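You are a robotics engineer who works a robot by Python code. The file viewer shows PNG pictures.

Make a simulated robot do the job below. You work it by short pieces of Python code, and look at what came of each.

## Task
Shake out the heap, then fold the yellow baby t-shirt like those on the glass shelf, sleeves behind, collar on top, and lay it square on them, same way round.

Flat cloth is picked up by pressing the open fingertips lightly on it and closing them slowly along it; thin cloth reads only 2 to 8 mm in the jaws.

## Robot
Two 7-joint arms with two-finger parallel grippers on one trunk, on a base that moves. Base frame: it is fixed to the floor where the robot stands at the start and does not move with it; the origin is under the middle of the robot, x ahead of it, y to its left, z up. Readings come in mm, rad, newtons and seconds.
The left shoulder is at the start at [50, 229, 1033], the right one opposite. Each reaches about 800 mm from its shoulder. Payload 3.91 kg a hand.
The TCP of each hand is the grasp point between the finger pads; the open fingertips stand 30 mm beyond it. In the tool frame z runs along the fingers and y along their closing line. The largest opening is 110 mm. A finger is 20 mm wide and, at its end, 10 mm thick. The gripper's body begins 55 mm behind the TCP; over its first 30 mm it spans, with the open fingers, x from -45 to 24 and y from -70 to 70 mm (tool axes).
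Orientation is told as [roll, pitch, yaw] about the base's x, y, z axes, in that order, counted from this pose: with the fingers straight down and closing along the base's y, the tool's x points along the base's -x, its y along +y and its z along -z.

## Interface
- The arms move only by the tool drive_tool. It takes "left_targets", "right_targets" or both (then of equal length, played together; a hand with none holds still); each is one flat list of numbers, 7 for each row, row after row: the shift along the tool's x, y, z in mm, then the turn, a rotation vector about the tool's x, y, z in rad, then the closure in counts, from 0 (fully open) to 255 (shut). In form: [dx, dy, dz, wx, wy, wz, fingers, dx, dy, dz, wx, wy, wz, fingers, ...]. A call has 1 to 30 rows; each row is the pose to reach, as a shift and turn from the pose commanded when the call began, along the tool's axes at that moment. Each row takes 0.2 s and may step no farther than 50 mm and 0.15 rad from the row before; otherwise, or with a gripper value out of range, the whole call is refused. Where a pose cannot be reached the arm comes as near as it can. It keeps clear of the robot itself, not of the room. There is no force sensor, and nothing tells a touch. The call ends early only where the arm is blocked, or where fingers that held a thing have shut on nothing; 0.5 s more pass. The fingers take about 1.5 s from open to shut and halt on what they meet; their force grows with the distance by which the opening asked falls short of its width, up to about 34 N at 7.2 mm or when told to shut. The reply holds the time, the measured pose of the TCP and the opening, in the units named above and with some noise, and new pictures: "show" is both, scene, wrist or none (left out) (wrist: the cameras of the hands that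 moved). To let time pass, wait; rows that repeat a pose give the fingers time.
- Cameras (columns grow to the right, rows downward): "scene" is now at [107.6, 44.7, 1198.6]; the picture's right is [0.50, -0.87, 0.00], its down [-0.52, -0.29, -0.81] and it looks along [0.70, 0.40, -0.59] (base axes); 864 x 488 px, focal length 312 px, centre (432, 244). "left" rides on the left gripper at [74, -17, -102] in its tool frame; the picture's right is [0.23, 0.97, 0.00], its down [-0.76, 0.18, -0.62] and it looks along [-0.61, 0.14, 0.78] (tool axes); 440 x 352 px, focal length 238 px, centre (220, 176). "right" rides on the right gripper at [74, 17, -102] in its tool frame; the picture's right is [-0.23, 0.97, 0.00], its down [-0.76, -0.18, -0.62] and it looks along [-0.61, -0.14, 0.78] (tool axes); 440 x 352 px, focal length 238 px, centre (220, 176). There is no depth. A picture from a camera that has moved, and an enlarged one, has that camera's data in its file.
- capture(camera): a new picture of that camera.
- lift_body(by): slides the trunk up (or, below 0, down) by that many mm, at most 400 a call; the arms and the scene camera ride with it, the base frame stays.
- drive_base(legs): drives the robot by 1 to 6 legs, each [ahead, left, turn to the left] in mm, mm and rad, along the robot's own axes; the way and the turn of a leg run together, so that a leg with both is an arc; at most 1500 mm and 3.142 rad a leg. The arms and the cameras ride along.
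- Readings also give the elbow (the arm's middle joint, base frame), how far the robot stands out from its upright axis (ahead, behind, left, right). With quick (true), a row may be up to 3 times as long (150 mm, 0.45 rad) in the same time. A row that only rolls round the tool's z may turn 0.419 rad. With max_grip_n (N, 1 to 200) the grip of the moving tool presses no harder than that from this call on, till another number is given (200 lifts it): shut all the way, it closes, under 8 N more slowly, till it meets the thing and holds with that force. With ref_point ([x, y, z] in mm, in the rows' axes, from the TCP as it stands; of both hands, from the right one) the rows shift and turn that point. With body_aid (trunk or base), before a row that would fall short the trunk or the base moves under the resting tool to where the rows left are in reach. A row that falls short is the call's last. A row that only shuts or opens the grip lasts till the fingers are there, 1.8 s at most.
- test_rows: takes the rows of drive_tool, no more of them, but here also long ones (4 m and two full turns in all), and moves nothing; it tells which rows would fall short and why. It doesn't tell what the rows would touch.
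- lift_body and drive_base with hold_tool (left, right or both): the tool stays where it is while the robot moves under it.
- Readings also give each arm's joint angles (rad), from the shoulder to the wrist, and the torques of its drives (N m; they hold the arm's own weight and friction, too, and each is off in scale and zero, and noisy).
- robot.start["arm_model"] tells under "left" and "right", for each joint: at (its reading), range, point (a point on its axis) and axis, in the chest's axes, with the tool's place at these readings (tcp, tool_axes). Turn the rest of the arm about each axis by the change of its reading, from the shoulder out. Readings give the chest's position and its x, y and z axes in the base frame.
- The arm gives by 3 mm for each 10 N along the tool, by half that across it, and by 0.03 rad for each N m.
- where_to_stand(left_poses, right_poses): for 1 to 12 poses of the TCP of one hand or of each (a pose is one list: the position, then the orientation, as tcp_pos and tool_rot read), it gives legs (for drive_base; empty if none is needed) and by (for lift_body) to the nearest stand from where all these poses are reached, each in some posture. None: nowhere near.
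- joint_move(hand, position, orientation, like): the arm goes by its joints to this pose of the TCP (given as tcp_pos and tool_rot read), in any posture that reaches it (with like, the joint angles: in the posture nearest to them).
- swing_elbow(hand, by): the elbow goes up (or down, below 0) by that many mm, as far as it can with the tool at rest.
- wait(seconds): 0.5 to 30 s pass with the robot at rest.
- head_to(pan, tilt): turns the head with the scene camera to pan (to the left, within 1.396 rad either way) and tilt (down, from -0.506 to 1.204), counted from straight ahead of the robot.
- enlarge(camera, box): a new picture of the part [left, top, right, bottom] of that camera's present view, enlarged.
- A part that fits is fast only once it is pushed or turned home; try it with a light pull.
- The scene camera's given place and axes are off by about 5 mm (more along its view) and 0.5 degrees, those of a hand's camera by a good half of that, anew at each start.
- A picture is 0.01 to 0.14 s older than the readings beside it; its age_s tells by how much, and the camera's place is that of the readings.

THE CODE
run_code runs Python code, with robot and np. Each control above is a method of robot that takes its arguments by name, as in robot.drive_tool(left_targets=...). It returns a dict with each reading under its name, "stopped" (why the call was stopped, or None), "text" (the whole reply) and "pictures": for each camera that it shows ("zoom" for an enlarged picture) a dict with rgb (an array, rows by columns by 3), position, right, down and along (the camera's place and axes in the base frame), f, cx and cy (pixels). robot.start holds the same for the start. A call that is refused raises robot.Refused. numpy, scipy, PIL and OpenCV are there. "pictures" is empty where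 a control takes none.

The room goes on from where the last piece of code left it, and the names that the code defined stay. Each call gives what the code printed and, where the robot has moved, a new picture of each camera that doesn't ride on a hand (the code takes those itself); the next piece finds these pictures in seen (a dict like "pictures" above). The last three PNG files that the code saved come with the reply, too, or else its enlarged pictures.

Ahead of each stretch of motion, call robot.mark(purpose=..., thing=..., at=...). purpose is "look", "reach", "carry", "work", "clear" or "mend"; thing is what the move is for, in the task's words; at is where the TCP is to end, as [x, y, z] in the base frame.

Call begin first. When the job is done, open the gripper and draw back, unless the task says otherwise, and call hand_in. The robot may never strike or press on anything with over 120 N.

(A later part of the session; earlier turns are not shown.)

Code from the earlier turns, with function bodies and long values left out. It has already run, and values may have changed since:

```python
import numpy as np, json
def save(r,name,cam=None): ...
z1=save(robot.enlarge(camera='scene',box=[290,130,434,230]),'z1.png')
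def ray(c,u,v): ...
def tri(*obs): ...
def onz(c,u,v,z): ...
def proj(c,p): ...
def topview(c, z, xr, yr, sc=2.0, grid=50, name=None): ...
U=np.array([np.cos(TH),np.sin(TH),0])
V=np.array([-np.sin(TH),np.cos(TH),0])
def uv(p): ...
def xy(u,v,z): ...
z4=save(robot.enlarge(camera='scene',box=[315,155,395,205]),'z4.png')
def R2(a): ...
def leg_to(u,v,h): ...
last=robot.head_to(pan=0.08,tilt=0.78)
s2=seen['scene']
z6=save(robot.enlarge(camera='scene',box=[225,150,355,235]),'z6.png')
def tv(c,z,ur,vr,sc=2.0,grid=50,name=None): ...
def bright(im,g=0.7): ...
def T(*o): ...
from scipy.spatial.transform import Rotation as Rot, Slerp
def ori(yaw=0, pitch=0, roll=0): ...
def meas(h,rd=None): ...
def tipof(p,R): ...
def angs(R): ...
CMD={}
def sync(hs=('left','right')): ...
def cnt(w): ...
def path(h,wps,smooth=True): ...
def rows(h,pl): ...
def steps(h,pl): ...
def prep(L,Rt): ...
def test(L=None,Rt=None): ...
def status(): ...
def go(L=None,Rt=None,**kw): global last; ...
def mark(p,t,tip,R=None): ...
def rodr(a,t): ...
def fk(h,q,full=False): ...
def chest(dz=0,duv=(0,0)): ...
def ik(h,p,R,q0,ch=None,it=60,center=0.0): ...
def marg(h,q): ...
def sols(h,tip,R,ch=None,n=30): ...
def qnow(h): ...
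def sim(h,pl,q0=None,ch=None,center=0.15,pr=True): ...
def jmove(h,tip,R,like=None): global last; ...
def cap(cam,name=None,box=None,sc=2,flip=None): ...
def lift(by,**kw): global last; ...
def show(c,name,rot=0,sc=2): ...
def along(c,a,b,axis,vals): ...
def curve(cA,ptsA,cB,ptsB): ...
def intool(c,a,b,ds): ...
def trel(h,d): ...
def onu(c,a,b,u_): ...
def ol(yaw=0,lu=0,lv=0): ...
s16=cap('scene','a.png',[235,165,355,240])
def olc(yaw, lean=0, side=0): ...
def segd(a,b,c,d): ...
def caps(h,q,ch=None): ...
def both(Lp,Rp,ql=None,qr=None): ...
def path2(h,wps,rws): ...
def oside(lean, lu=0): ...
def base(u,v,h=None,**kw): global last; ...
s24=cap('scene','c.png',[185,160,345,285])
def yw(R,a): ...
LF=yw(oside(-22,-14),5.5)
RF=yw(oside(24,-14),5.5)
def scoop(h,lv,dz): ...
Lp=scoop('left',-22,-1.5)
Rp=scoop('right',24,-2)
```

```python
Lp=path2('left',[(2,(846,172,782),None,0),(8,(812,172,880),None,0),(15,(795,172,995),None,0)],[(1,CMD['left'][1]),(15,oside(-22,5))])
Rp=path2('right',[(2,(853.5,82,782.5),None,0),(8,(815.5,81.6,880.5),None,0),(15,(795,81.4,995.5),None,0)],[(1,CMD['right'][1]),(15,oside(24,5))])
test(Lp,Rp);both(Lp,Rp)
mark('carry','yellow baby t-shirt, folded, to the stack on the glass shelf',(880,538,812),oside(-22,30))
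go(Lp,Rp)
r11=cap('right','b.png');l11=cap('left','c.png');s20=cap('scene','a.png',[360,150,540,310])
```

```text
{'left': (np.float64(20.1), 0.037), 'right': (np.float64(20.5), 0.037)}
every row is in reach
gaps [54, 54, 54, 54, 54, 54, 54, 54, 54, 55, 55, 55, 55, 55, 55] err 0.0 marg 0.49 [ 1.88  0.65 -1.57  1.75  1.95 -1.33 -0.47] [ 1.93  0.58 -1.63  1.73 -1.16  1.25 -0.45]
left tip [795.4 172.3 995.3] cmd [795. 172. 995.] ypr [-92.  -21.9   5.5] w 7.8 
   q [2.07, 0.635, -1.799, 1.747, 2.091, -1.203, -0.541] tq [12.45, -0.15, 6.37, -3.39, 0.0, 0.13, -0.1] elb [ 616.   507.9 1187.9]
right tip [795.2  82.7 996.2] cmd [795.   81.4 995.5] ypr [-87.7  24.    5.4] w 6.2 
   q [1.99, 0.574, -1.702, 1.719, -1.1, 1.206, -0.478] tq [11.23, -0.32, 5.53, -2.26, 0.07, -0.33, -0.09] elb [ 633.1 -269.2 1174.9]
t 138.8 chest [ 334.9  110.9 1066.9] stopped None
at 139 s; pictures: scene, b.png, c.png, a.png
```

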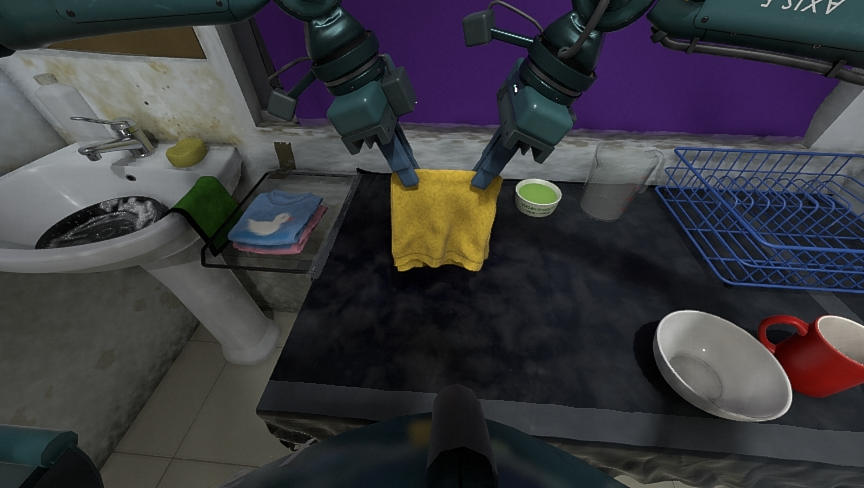

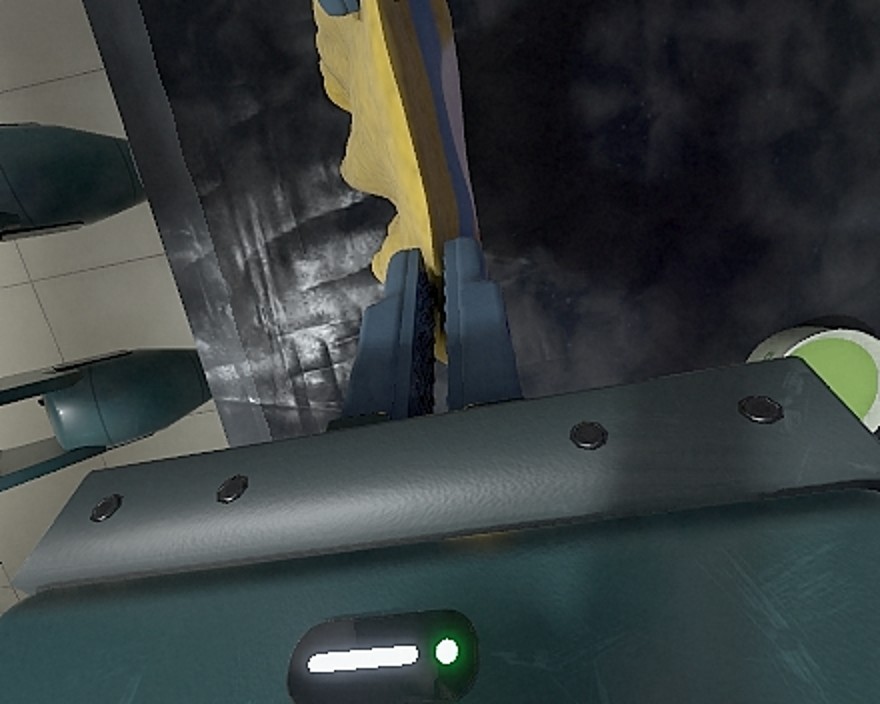

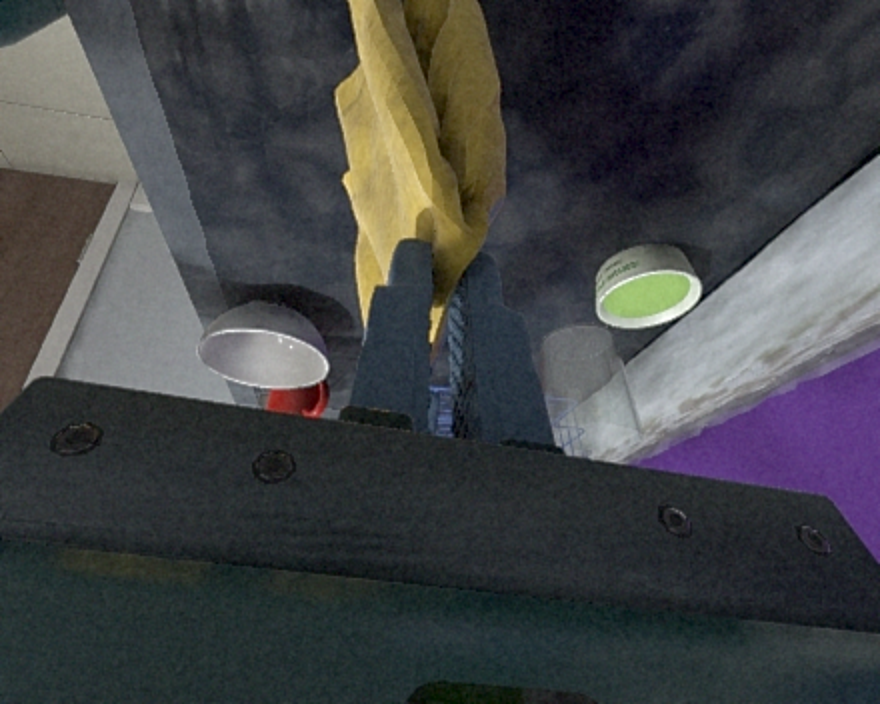

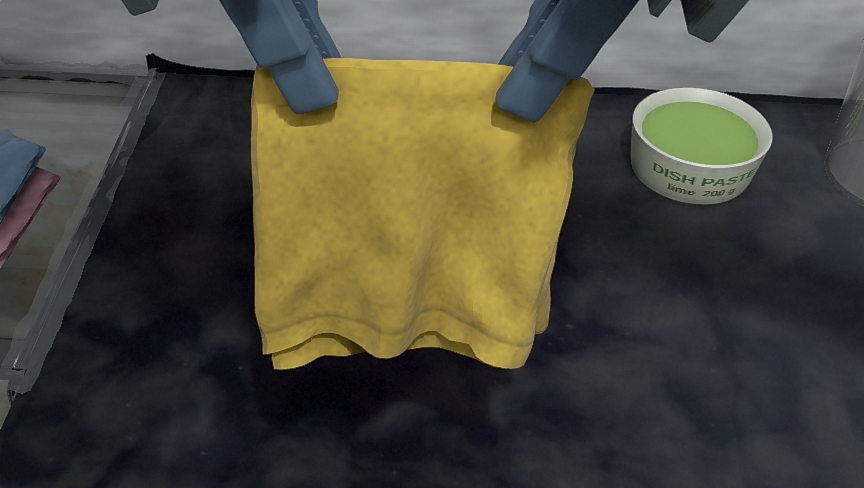

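```python
for n,(a,b) in dict(top=(420,61),topL=(254,70),topR=(593,86),hemL=(265,353),inL=(278,368),hemR=(520,366),mid=(385,357),shR=(545,333)).items(): print(n,along(s20,a,b,U,(775,790,805)))
print('hem wave',T((s20,385,357),(r11,342/2,175/2)),'hemR',T((s20,500,368),(r11,374/2,272/2)))
r15=cap('right','b.png',[140,0,280,190]);l15=cap('left','c.png',[140,0,290,150])
```

```text
top [array([ 775. ,  128.6, 1020.9]), array([ 790. ,  129. , 1011.8]), array([ 805. ,  129.5, 1002.6])]
topL [array([ 775. ,  194.9, 1013.4]), array([ 790. ,  198.4, 1003.9]), array([805. , 201.9, 994.5])]
topR [array([ 775. ,   60.4, 1013.2]), array([ 790. ,   57.7, 1003.7]), array([805. ,  55.1, 994.2])]
hemL [array([775. , 204.8, 841.2]), array([790. , 208.8, 823.8]), array([805. , 212.8, 806.4])]
inL [array([775. , 198.8, 829.6]), array([790. , 202.5, 811.7]), array([805. , 206.2, 793.8])]
hemR [array([775. ,  71.1, 843.7]), array([790. ,  68.9, 826.4]), array([805. ,  66.8, 809.1])]
mid [array([775. , 141.3, 844. ]), array([790. , 142.3, 826.8]), array([805. , 143.4, 809.5])]
shR [array([775. ,  61.4, 869.8]), array([790. ,  58.8, 853.7]), array([805. ,  56.2, 837.7])]
hem wave (array([750.3, 139.2, 872.4]), [0.4, 0.4]) hemR (array([753.9,  83.8, 865.5]), [0.2, 0.2])
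at 139 s; pictures: b.png, c.png
```

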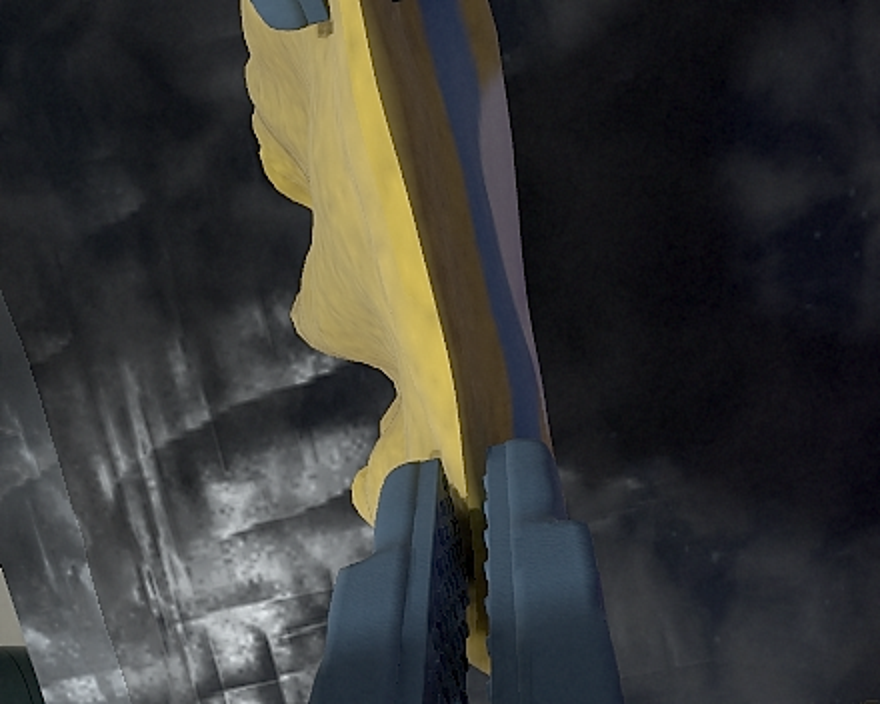

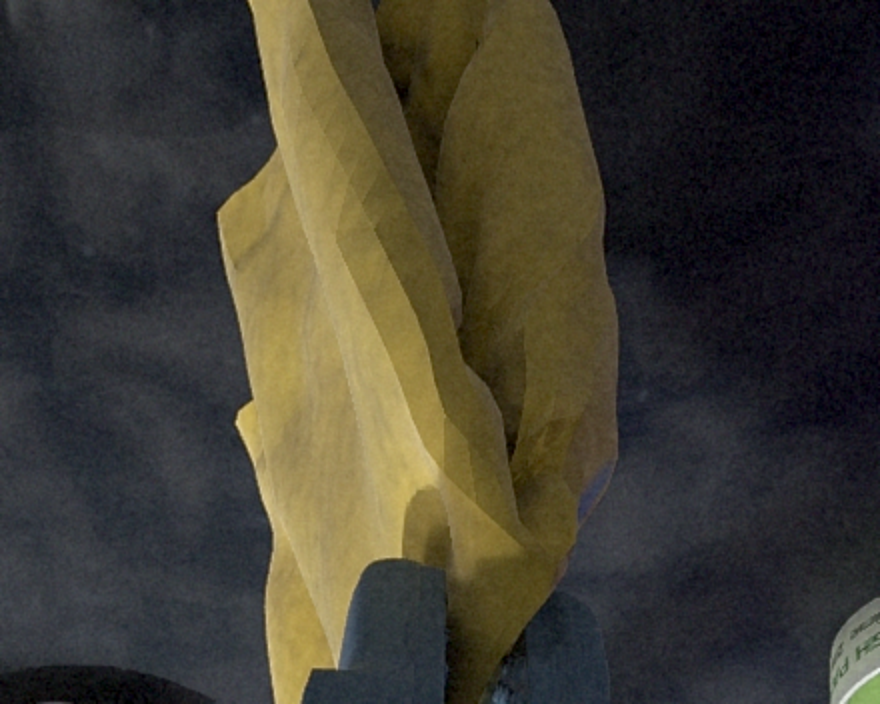

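```python
base(345,480)
s26=cap('scene','a.png',[360,150,540,310]);print(uv(s26['position']))
```

```text
dt 3.8999999999999773 [334.4 158.    0. ] 0.248 [510.0, 300.0, 460.0, 440.0]
left tip [796.6 220.2 994.9] cmd [796.6 220.2 994.9] ypr [-92.  -21.9   5.4] w 7.8 
   q [2.07, 0.634, -1.799, 1.745, 2.091, -1.204, -0.541] tq [12.79, -0.41, 6.23, -3.12, -0.01, 0.14, -0.07] elb [ 617.3  556.3 1188. ]
right tip [796.2 130.8 996. ] cmd [796.2 130.8 996. ] ypr [-87.7  24.    5.4] w 6.2 
   q [1.988, 0.574, -1.702, 1.719, -1.1, 1.206, -0.48] tq [11.52, -0.58, 5.71, -2.31, 0.03, -0.32, -0.11] elb [ 634.7 -222.3 1174.9]
t 142.7 chest [ 335.8  158.8 1067. ] stopped stopped in leg 1: the robot was blocked (the scanner: something stands in the base's way); the commanded pose is now the measured one
[ 448.8  165.9 1220.2]
at 143 s; pictures: scene, a.png
```

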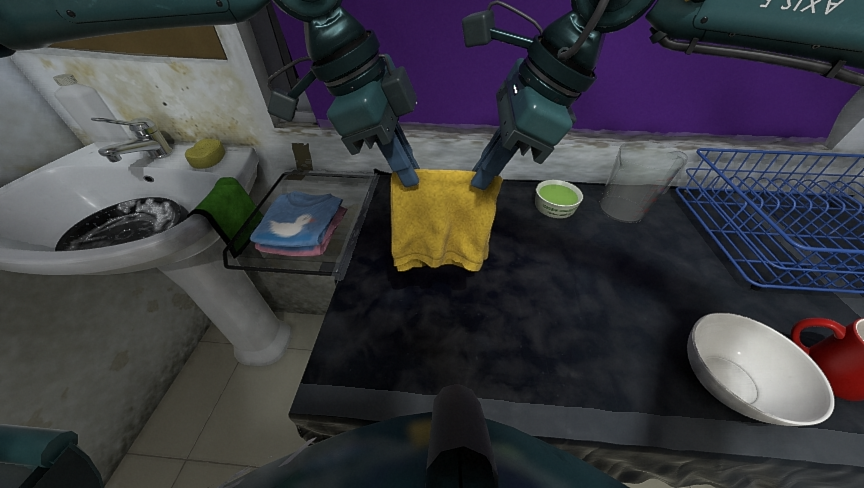

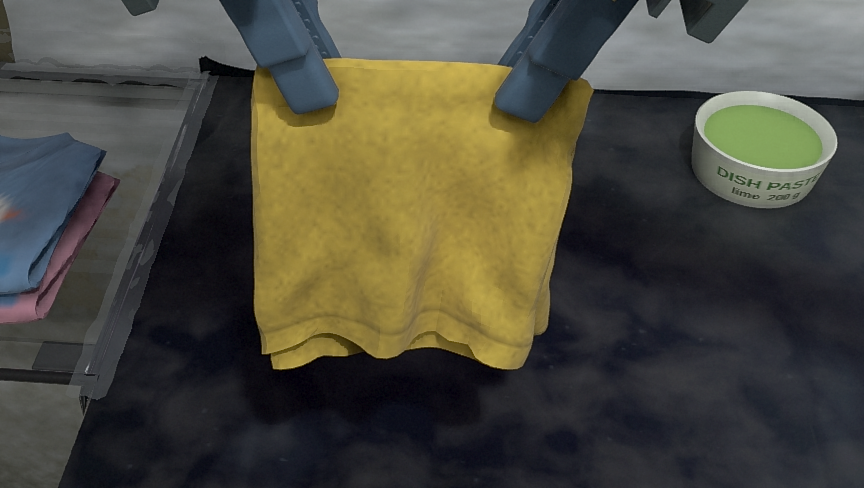

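```python
mark('carry','yellow baby t-shirt, folded, to the stack on the glass shelf',(880,538,812),oside(-22,30))
t0=last['time_s']
last=robot.drive_base(legs=[[-62.,50.,0.],[0.,240.,0.],[52.,62.,0.]]);sync()
print('dt',last['time_s']-t0,uv([*last['robot x, y, heading'][:2],0]),last['robot x, y, heading'][2]);status()
s26=cap('scene','a.png',[360,150,560,310])
```

```text
dt 4.5 [327.8 514.9   0. ] 0.25
left tip [787.1 573.9 994.8] cmd [787.1 573.9 994.8] ypr [-91.9 -21.9   5.4] w 7.8 
   q [2.068, 0.635, -1.799, 1.745, 2.091, -1.204, -0.541] tq [13.11, -0.8, 6.27, -3.08, -0.01, 0.13, -0.07] elb [ 607.7  909.2 1188.1]
right tip [786.5 484.1 995.6] cmd [786.5 484.1 995.6] ypr [-87.7  24.    5.3] w 6.2 
   q [1.988, 0.574, -1.702, 1.719, -1.1, 1.206, -0.48] tq [11.51, -0.08, 5.68, -2.07, 0.01, -0.33, -0.1] elb [ 624.7  132.1 1174.9]
t 147.2 chest [ 326.1  512.5 1066.8] stopped None
at 148 s; pictures: scene, a.png
```

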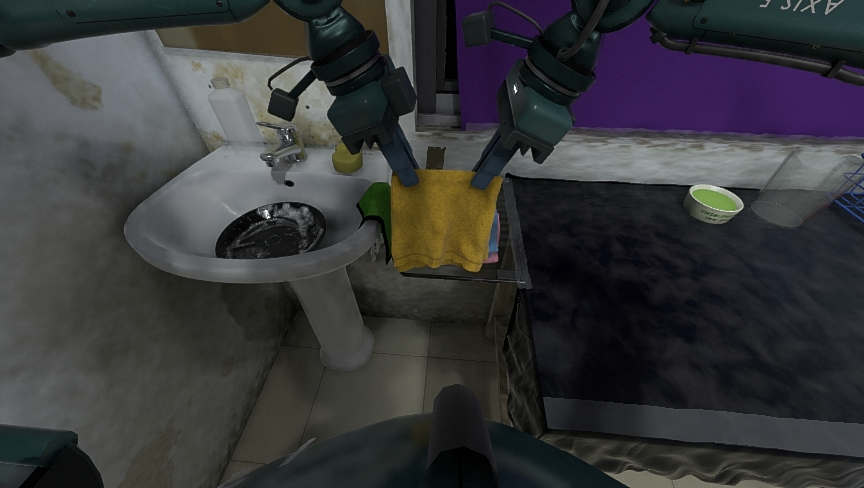

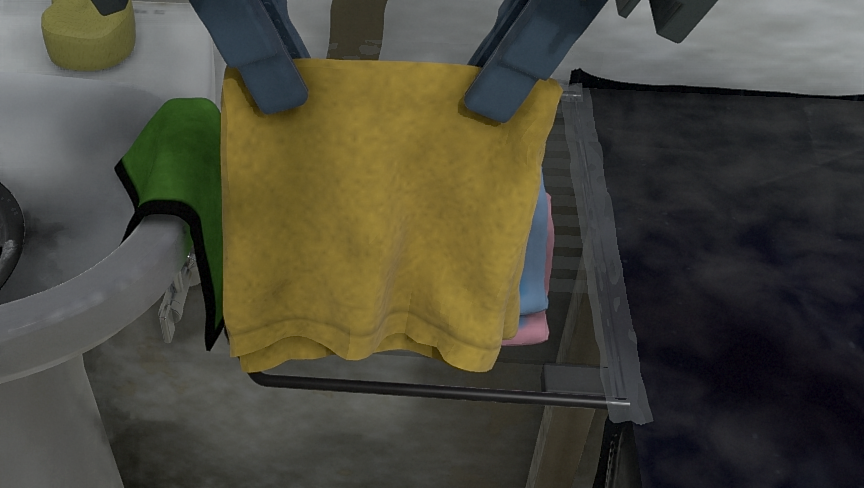

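```python
Lp=path2('left',[(3,(830,563,1000),None,0),(12,(1030,539,995),None,0),(16,(1065,537,975),None,0)],[(16,oside(-22,40))])
Rp=path2('right',[(3,(830,473,1000.5),None,0),(12,(1030,448.5,995.5),None,0),(16,(1065,446.5,975.5),None,0)],[(16,oside(24,40))])
test(Lp,Rp);both(Lp,Rp)
```

```text
{'left': (np.float64(25.3), 0.038), 'right': (np.float64(25.3), 0.038)}
every row is in reach
gaps [54, 54, 54, 54, 54, 55, 55, 55, 55, 55, 55, 55, 55, 55, 55, 55] err 0.0 marg 0.59 [ 1.71  0.19 -1.62  0.83  1.62 -0.86 -1.05] [ 1.7   0.31 -1.61  0.89 -1.45  0.85 -1.15]
at 149 s; pictures: scene
```

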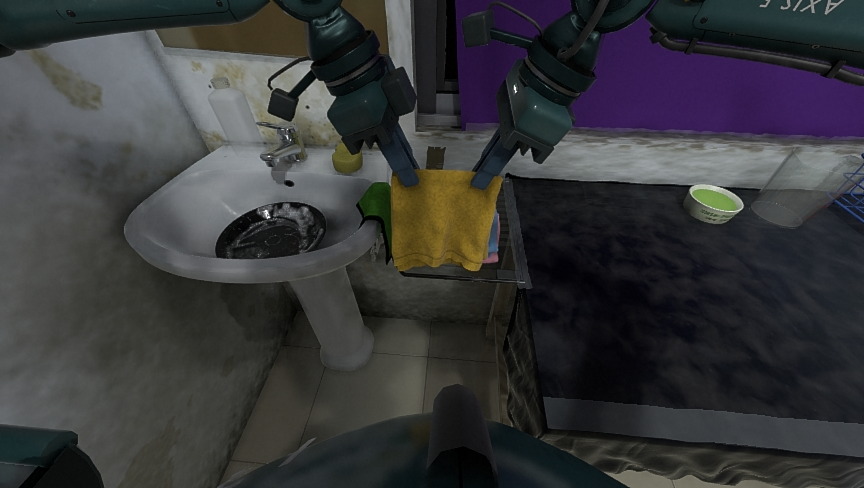

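```python
go(Lp,Rp)
s27=cap('scene','a.png',[380,110,540,290]);s28=cap('scene',None,[400,190,520,280]);_=tv(s28,795,(820,1060),(380,610),4,20,'b.png');r16=cap('right','c.png')
```

```text
left tip [1064.5  536.5  974.7] cmd [1065.  537.  975.] ypr [-104.8  -16.6   42.1] w 7.8 
   q [1.777, 0.182, -1.799, 0.829, 1.791, -0.792, -1.072] tq [17.83, 0.85, 5.12, -2.54, -0.06, 0.65, -0.1] elb [ 678.6  778.7 1126.1]
right tip [1065.4  445.6  976.4] cmd [1065.   446.5  975.5] ypr [-73.8  18.1  42.9] w 5.9 
   q [1.733, 0.311, -1.691, 0.897, -1.384, 0.813, -1.155] tq [16.2, -0.08, 4.87, -0.92, 0.13, -0.76, -0.11] elb [ 674.1  208.5 1113.8]
t 153.2 chest [ 326.2  512.5 1067.3] stopped None
at 154 s; pictures: scene, a.png, b.png, c.png
```

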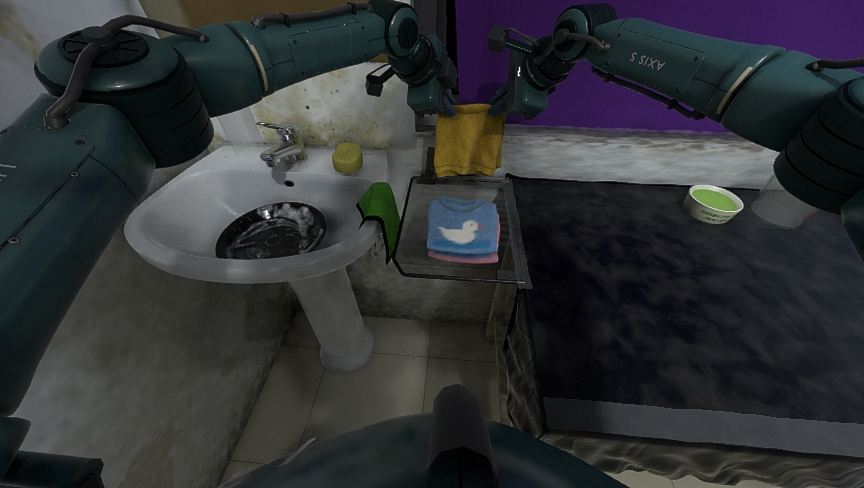

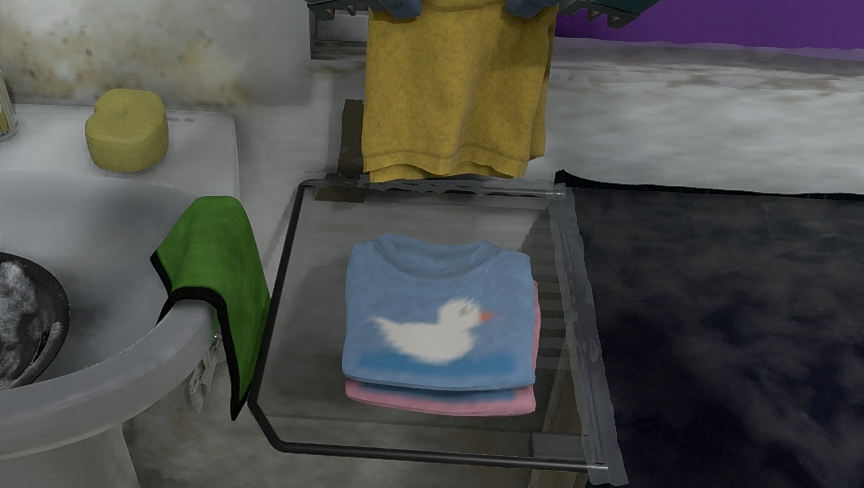

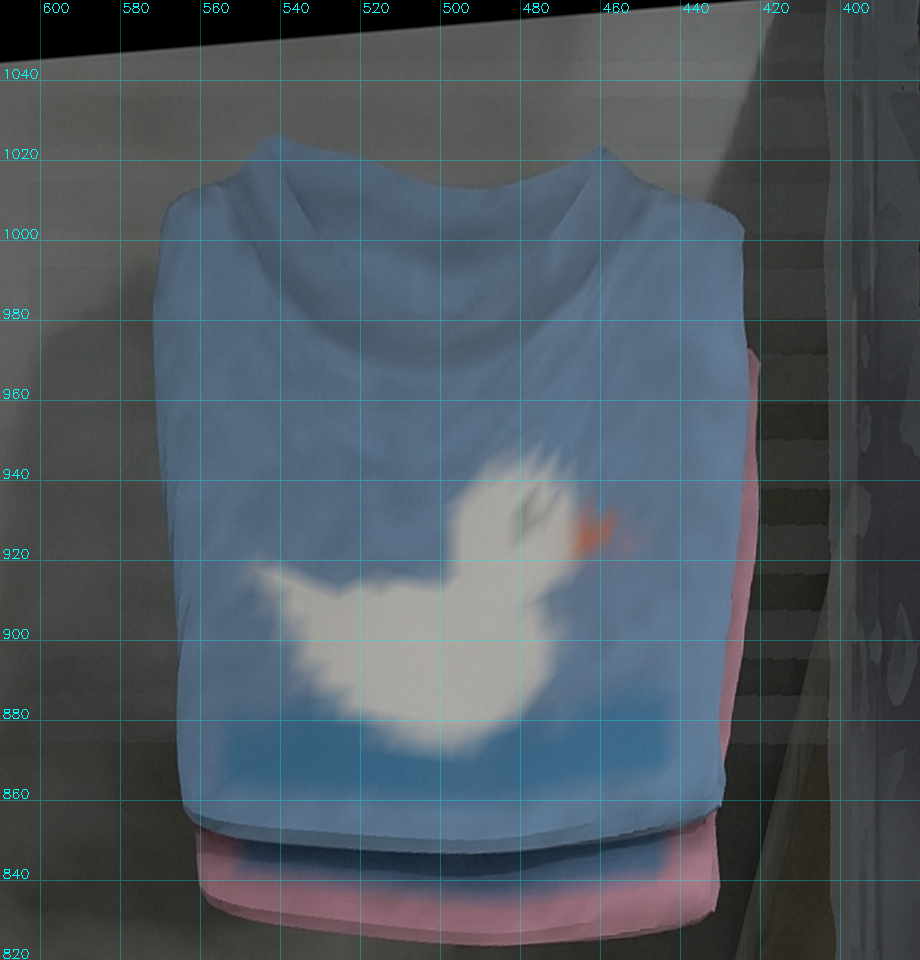

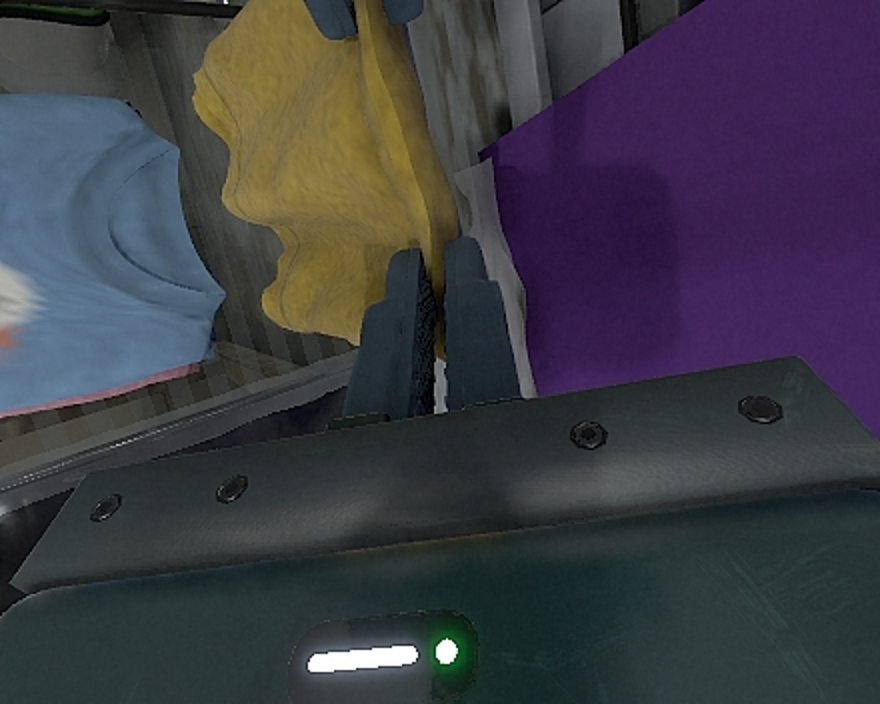

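```python
print('blue by right cam',[uv(onz(r16,a/2,b/2,794)) for a,b in ((225,293),(178,152),(215,358),(128,100),(5,97))],T((r16,225/2,293/2),(s27,485,240)),T((r16,178/2,152/2),(s27,387,234)))
for n,(a,b,u_) in dict(L1=(369,30,1068),R1=(554,30,1068),L2=(363,120,1060),R2=(547,110,1078),hemL=(366,170,1040),hemR=(525,172,1040),shR=(545,152,1075)).items(): print(n,onu(s27,a,b,u_))
print('hem',T((r16,263/2,303/2),(s27,505,172)),T((r16,224/2,205/2),(s27,438,172)))
l16=cap('left','c.png')
```

```text
blue by right cam [array([1034. ,  452.9,  794. ]), array([1033.1,  533.1,  794. ]), array([1017.5,  417.4,  794. ]), array([1017.3,  560.5,  794. ]), array([967.4, 563.1, 794. ])] (array([1035.7,  455.8,  785.8]), [3.1, 3.1]) (array([1035.1,  539. ,  786.2]), [4.0, 4.0])
L1 [1068.   562.5  950.4]
R1 [1068.   425.4  955.3]
L2 [1060.   566.   880.3]
R2 [1078.   418.9  886. ]
hemL [1040.   561.8  846.7]
hemR [1040.   433.8  851.5]
shR [1075.   415.1  849.9]
hem (array([1040.3,  447.3,  850.4]), [2.3, 2.3]) (array([1037. ,  499. ,  848.7]), [4.4, 4.4])
at 154 s; pictures: c.png
```

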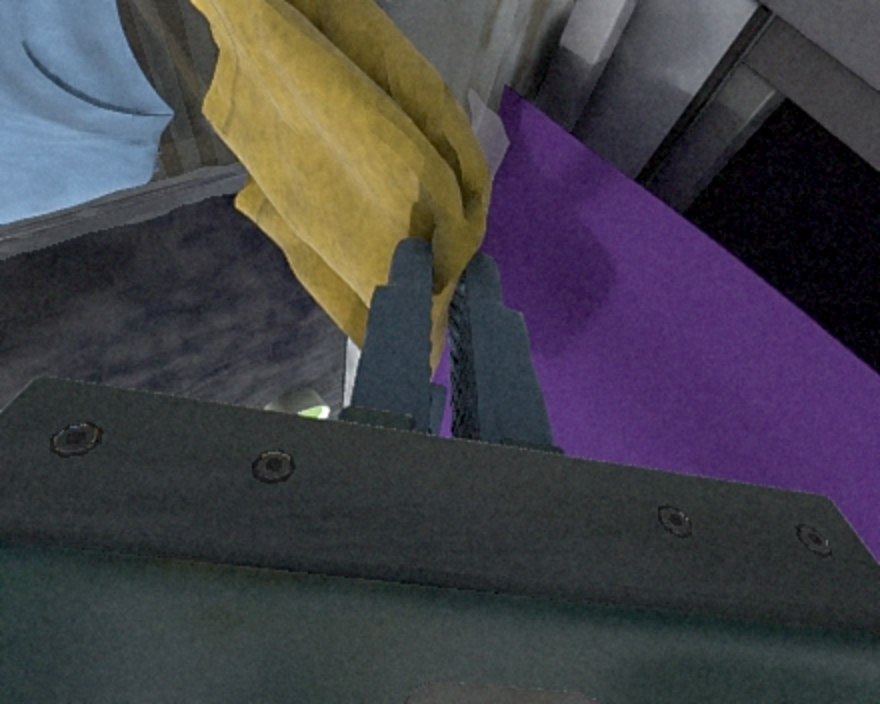

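```python
arc=[(3,1066,942),(5,1052,922),(8,1005,915),(11,960,901),(14,925,876)]
Lp=path2('left',[(t,(u_,540.5,z),None,0) for t,u_,z in arc],[(14,oside(-22,40))])
Rp=path2('right',[(t,(u_,450.2,z),None,0) for t,u_,z in arc],[(14,oside(24,40))])
test(Lp,Rp);go(Lp,Rp)
s27=cap('scene','a.png',[390,140,540,290]);r16=cap('right','c.png');l16=cap('left','b.png')
```

```text
{'left': (np.float64(17.2), 0.0), 'right': (np.float64(17.2), 0.0)}
every row is in reach
left tip [925.2 540.5 876.3] cmd [925.  540.5 876. ] ypr [-104.4  -16.8   42.2] w 7.8 
   q [1.869, 0.463, -2.079, 1.688, 1.103, -0.6, -0.124] tq [14.28, -0.26, 6.48, -2.75, -0.3, 0.31, -0.13] elb [ 651.9  864.2 1141.1]
right tip [926.  449.3 876.3] cmd [925.  450.2 876. ] ypr [-74.1  18.   42.7] w 5.9 
   q [1.759, 0.621, -1.937, 1.721, -2.012, 0.63, -0.328] tq [12.67, -0.9, 6.23, -1.39, -0.2, -0.5, -0.15] elb [ 635.7  118.1 1108.8]
t 157.0 chest [ 326.2  512.5 1066.6] stopped None
at 159 s; pictures: scene, a.png, c.png, b.png
```

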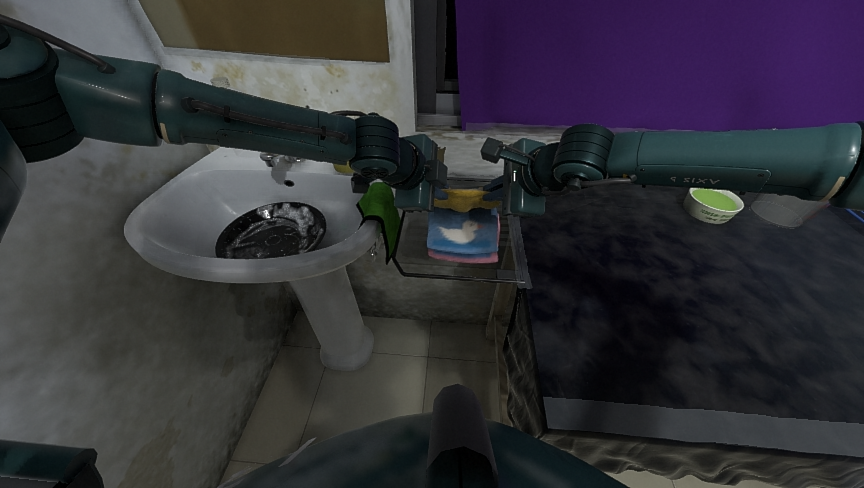

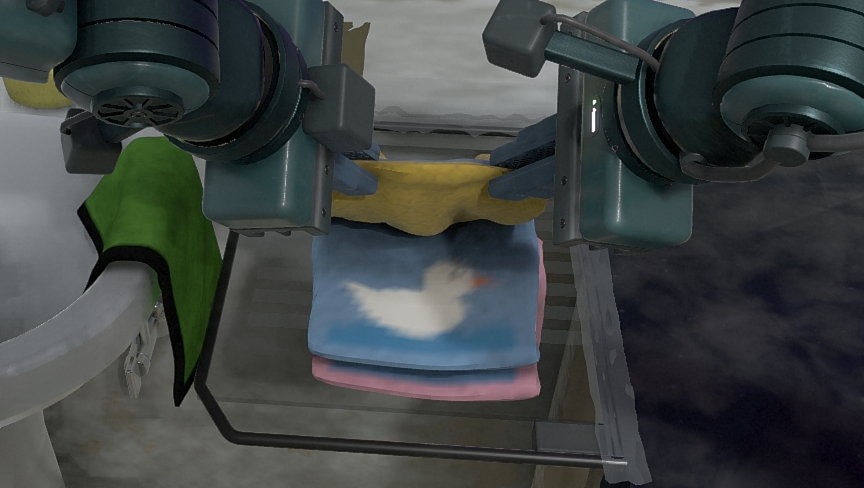

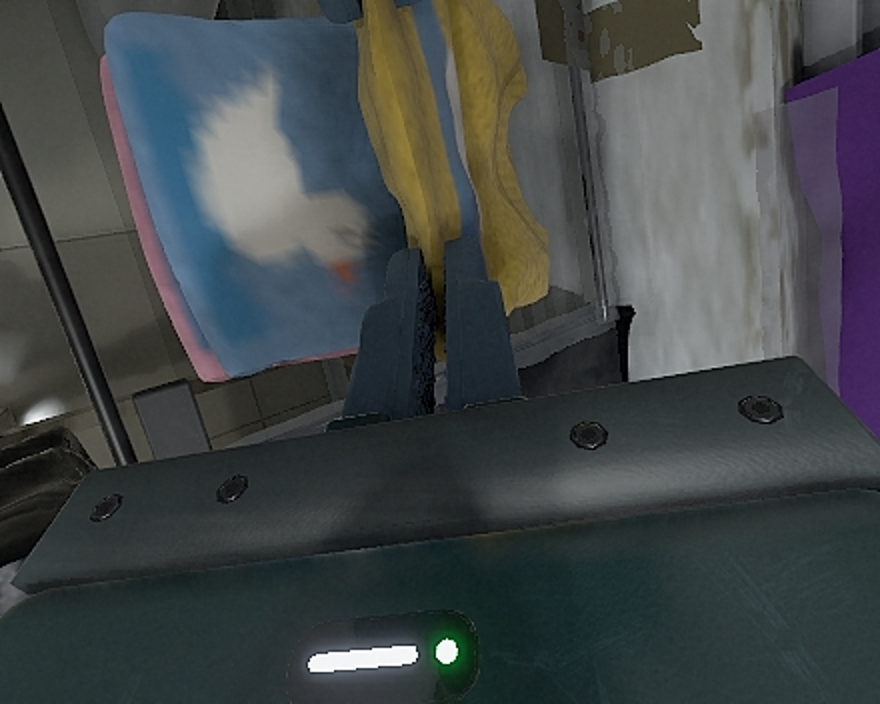

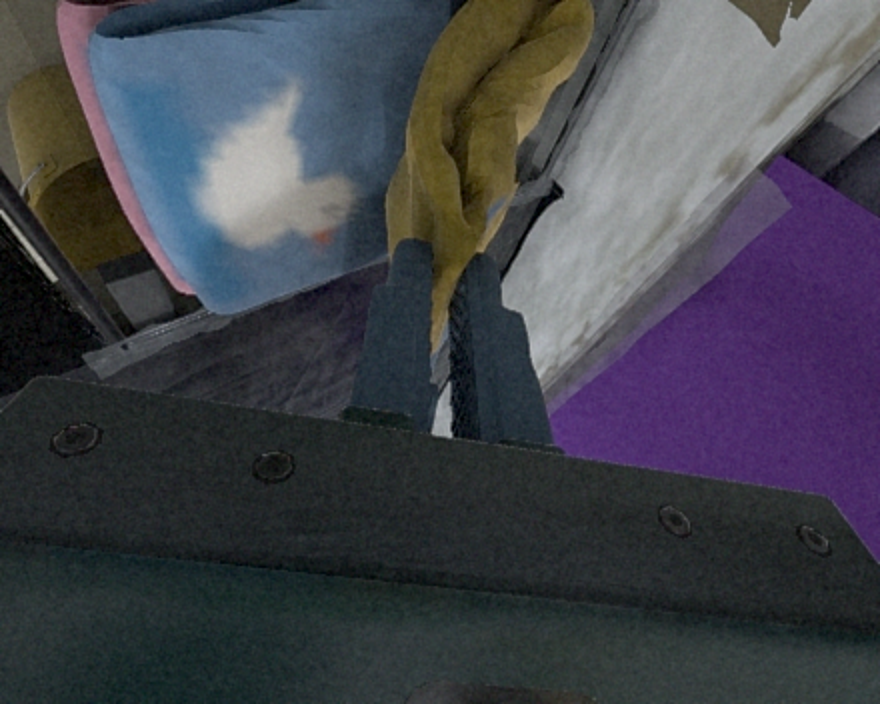

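```python
print('beak',T((r16,348/2,290/2),(l16,322/2,244/2),(s27,494,281)),T((r16,348/2,290/2),(l16,322/2,244/2)))
print('tail',T((r16,271/2,72/2),(l16,298/2,78/2)),T((r16,271/2,72/2),(l16,298/2,78/2),(s27,341,281)))
print('near L',T((r16,108/2,18/2),(l16,92/2,35/2)),'near R',T((r16,226/2,372/2),(l16,218/2,312/2)))
print('edge r',[uv(onz(r16,a/2,b/2,788)) for a,b in ((106,40),(150,215),(222,368))])
print('edge l',[uv(onz(l16,a/2,b/2,788)) for a,b in ((90,50),(135,185),(205,305))])
print('yellow tips',[[uv(onz(r16,a/2,b/2,z)) for z in (800,810)] for a,b in ((548,235),(526,88),(548,292))])
```

```text
beak (array([935.2, 450.1, 783.6]), [3.7, 2.3, 3.9]) (array([936.1, 446.7, 777.9]), [0.6, 0.6])
tail (array([925.1, 545.6, 781. ]), [0.3, 0.3]) (array([924.7, 547.5, 785.8]), [3.7, 1.7, 4.2])
near L (array([868.6, 565.6, 777. ]), [1.7, 1.7]) near R (array([871.8, 426.1, 781.2]), [2.1, 2.1])
edge r [array([865.9, 553.5, 788. ]), array([861.1, 493.3, 788. ]), array([867.9, 429.4, 788. ])]
edge l [array([863.9, 568.4, 788. ]), array([861. , 523.5, 788. ]), array([868.4, 445.3, 788. ])]
yellow tips [[array([1057.2,  449.8,  800. ]), array([1046.5,  450.5,  810. ])], [array([1057.5,  530. ,  800. ]), array([1046.8,  526.8,  810. ])], [array([1049.8,  417.2,  800. ]), array([1039.6,  419.5,  810. ])]]
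at 159 s; pictures: none, as the robot has not moved
```

```python
arc=[(3,901,849),(6,885,824),(8,880,812)]
Lp=path2('left',[(t,(u_,541,z),None,0) for t,u_,z in arc],[(8,oside(-22,42))])
Rp=path2('right',[(t,(u_,451,z),None,0) for t,u_,z in arc],[(8,oside(24,42))])
test(Lp,Rp);go(Lp,Rp)
s27=cap('scene','a.png',[400,175,530,280]);r16=cap('right','c.png');l16=cap('left','b.png')
```

```text
{'left': (np.float64(13.0), 0.004), 'right': (np.float64(13.0), 0.004)}
every row is in reach
left tip [880.  541.2 812.3] cmd [880. 541. 812.] ypr [-105.1  -16.    44.3] w 7.8 
   q [1.679, 0.522, -2.044, 1.848, 0.658, -0.707, 0.159] tq [13.98, 0.55, 6.34, -0.98, -0.37, 0.04, -0.12] elb [ 653.3  881.3 1089.1]
right tip [880.7 450.2 812.3] cmd [880. 451. 812.] ypr [-73.4  17.7  44.6] w 5.9 
   q [1.574, 0.684, -1.922, 1.88, -2.447, 0.67, -0.038] tq [11.17, 0.2, 5.76, 0.7, -0.39, -0.3, -0.07] elb [ 628.5  102.4 1062. ]
t 163.1 chest [ 326.3  512.5 1067.9] stopped None
at 163 s; pictures: scene, a.png, c.png, b.png
```

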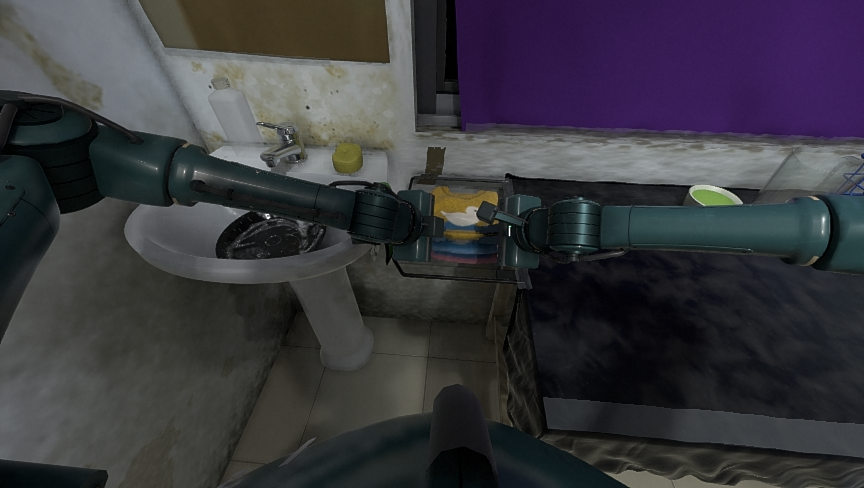

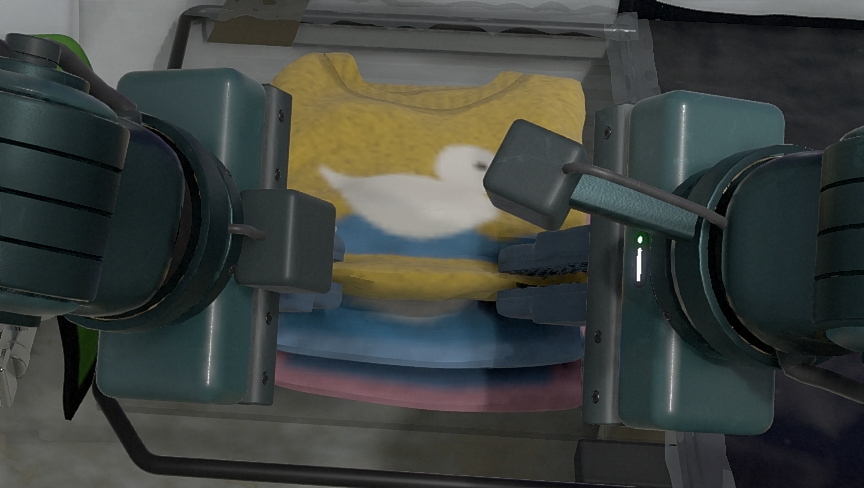

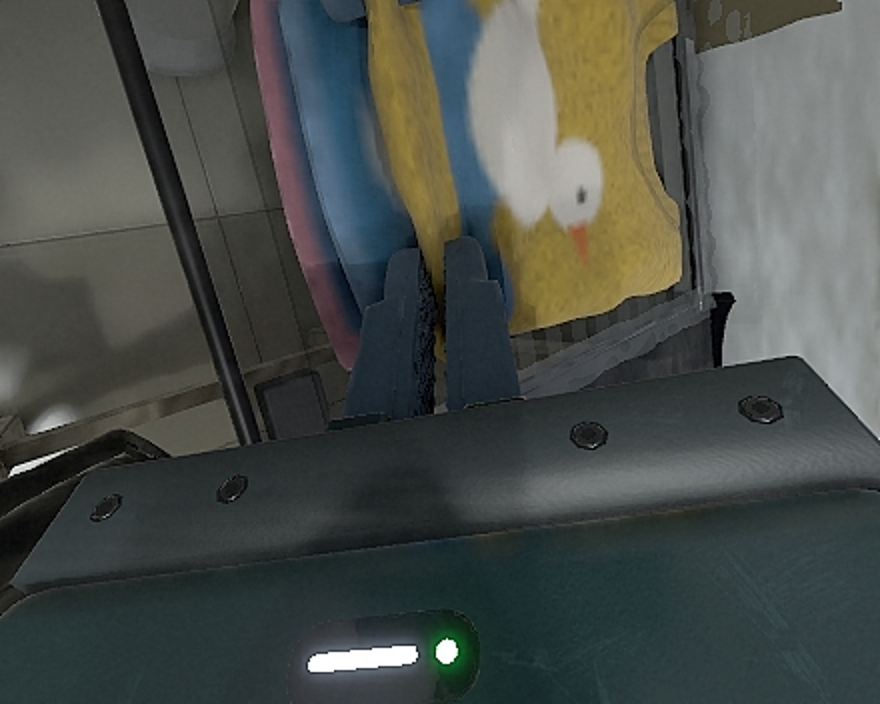

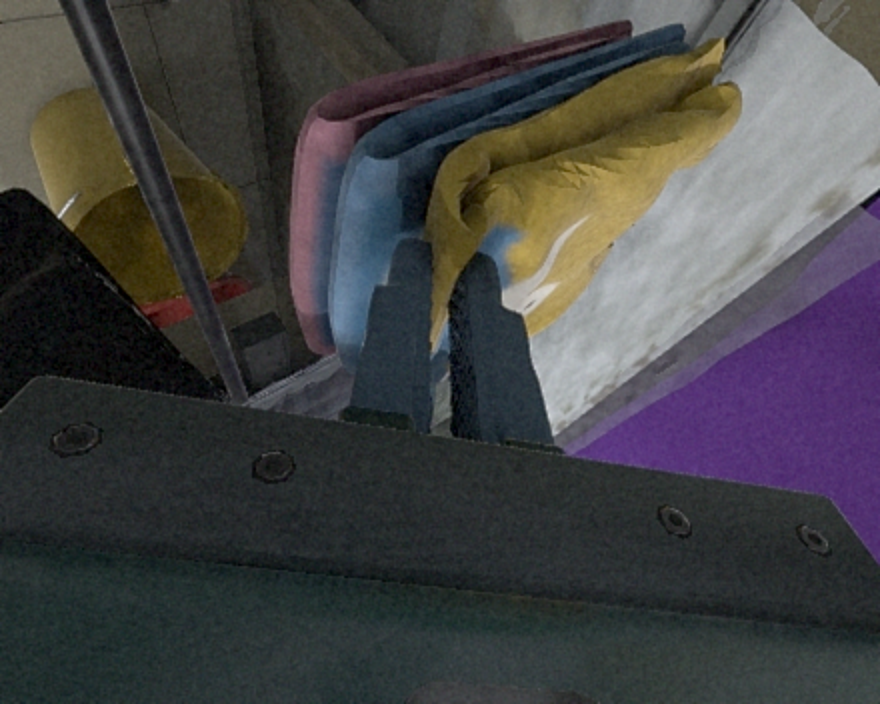

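```python
print('collar R',T((s27,503,71),(r16,680/2,205/2)),'collar L',T((s27,352,56),(r16,678/2,35/2)))
print('shoulder R',T((s27,582,82),(r16,680/2,280/2)),'beak',uv(onz(r16,587/2,265/2,815)))
print('shoulder L',T((s27,305,56),(l16,735/2,85/2)))
for n,(a,b) in dict(hemL=(722,40),blueL=(682,28),pinkL=(630,22),blueNear=(358,150),pinkNear=(305,115),ynear=(440,165),yside=(560,105),bside=(520,80)).items(): print(n,along(l16,a/2,b/2,V,(560,570)))
print('yellow right side',[uv(onz(r16,a/2,b/2,812)) for a,b in ((520,333),(610,308),(680,280))])
_=tv(s27,815,(820,1080),(380,610),3.5,20,'b.png')
l17=cap('left','a.png',[140,0,380,190])
```

```text
collar R (array([1055.7,  454.9,  796.8]), [3.0, 3.0]) collar L (array([1054.4,  532.9,  803.2]), [2.0, 2.0])
shoulder R (array([1024.6,  420.1,  811.9]), [2.6, 2.6]) beak [949.6 440.5 815. ]
shoulder L (array([1058. ,  558.2,  797.7]), [0.4, 0.4])
hemL [array([1082.8,  560. ,  771.8]), array([1054.2,  570. ,  782. ])]
blueL [array([1066.5,  560. ,  757.3]), array([1039.6,  570. ,  768.9])]
pinkL [array([1038.8,  560. ,  745.2]), array([1014.7,  570. ,  758.1])]
blueNear [array([873.7, 560. , 771.6]), array([866.5, 570. , 781.8])]
pinkNear [array([867.1, 560. , 752.4]), array([860.6, 570. , 764.5])]
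ynear [array([893.5, 560. , 786.9]), array([884.3, 570. , 795.5])]
yside [array([956.4, 560. , 779.1]), array([940.8, 570. , 788.5])]
bside [array([951. , 560. , 761.9]), array([935.9, 570. , 773.1])]
yellow right side [array([910.6, 423.9, 812. ]), array([964.6, 419. , 812. ]), array([1022.6,  417.9,  812. ])]
at 163 s; pictures: b.png, a.png
```

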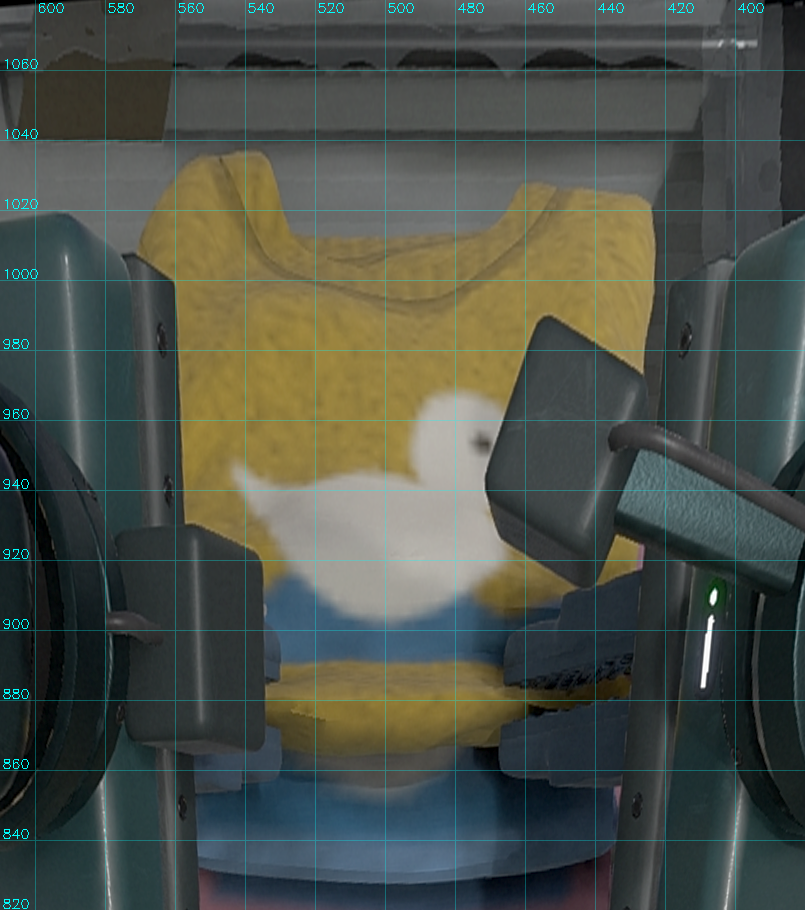

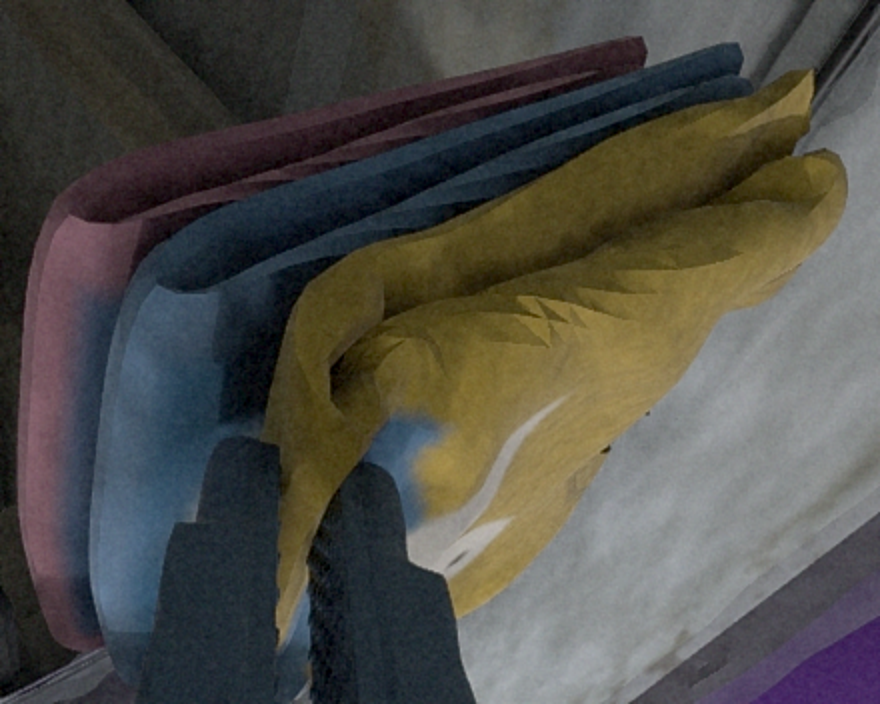

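```python
go(path('left',[(4,(869,542.5,806),None,0)]),path('right',[(4,(869,452.5,806),None,0)]))
s27=cap('scene','a.png',[400,175,530,280]);r16=cap('right','c.png');l17=cap('left','b.png',[140,0,380,190])
```

```text
left tip [869.3 542.  806.6] cmd [869.  542.5 806. ] ypr [-105.2  -15.9   44.3] w 7.8 
   q [1.669, 0.531, -2.056, 1.883, 0.607, -0.726, 0.204] tq [12.77, 0.38, 5.89, -0.74, -0.3, 0.05, -0.08] elb [ 651.6  883.6 1086.8]
right tip [870.  451.4 807.8] cmd [869.  452.5 806. ] ypr [-73.4  17.6  44.8] w 6.2 
   q [1.546, 0.695, -1.911, 1.915, -2.501, 0.696, -0.005] tq [10.13, -0.16, 4.54, 0.74, -0.07, -0.2, -0.04] elb [ 626.8   99.6 1056. ]
t 164.4 chest [ 326.1  512.5 1069. ] stopped None
at 165 s; pictures: scene, a.png, c.png, b.png
```

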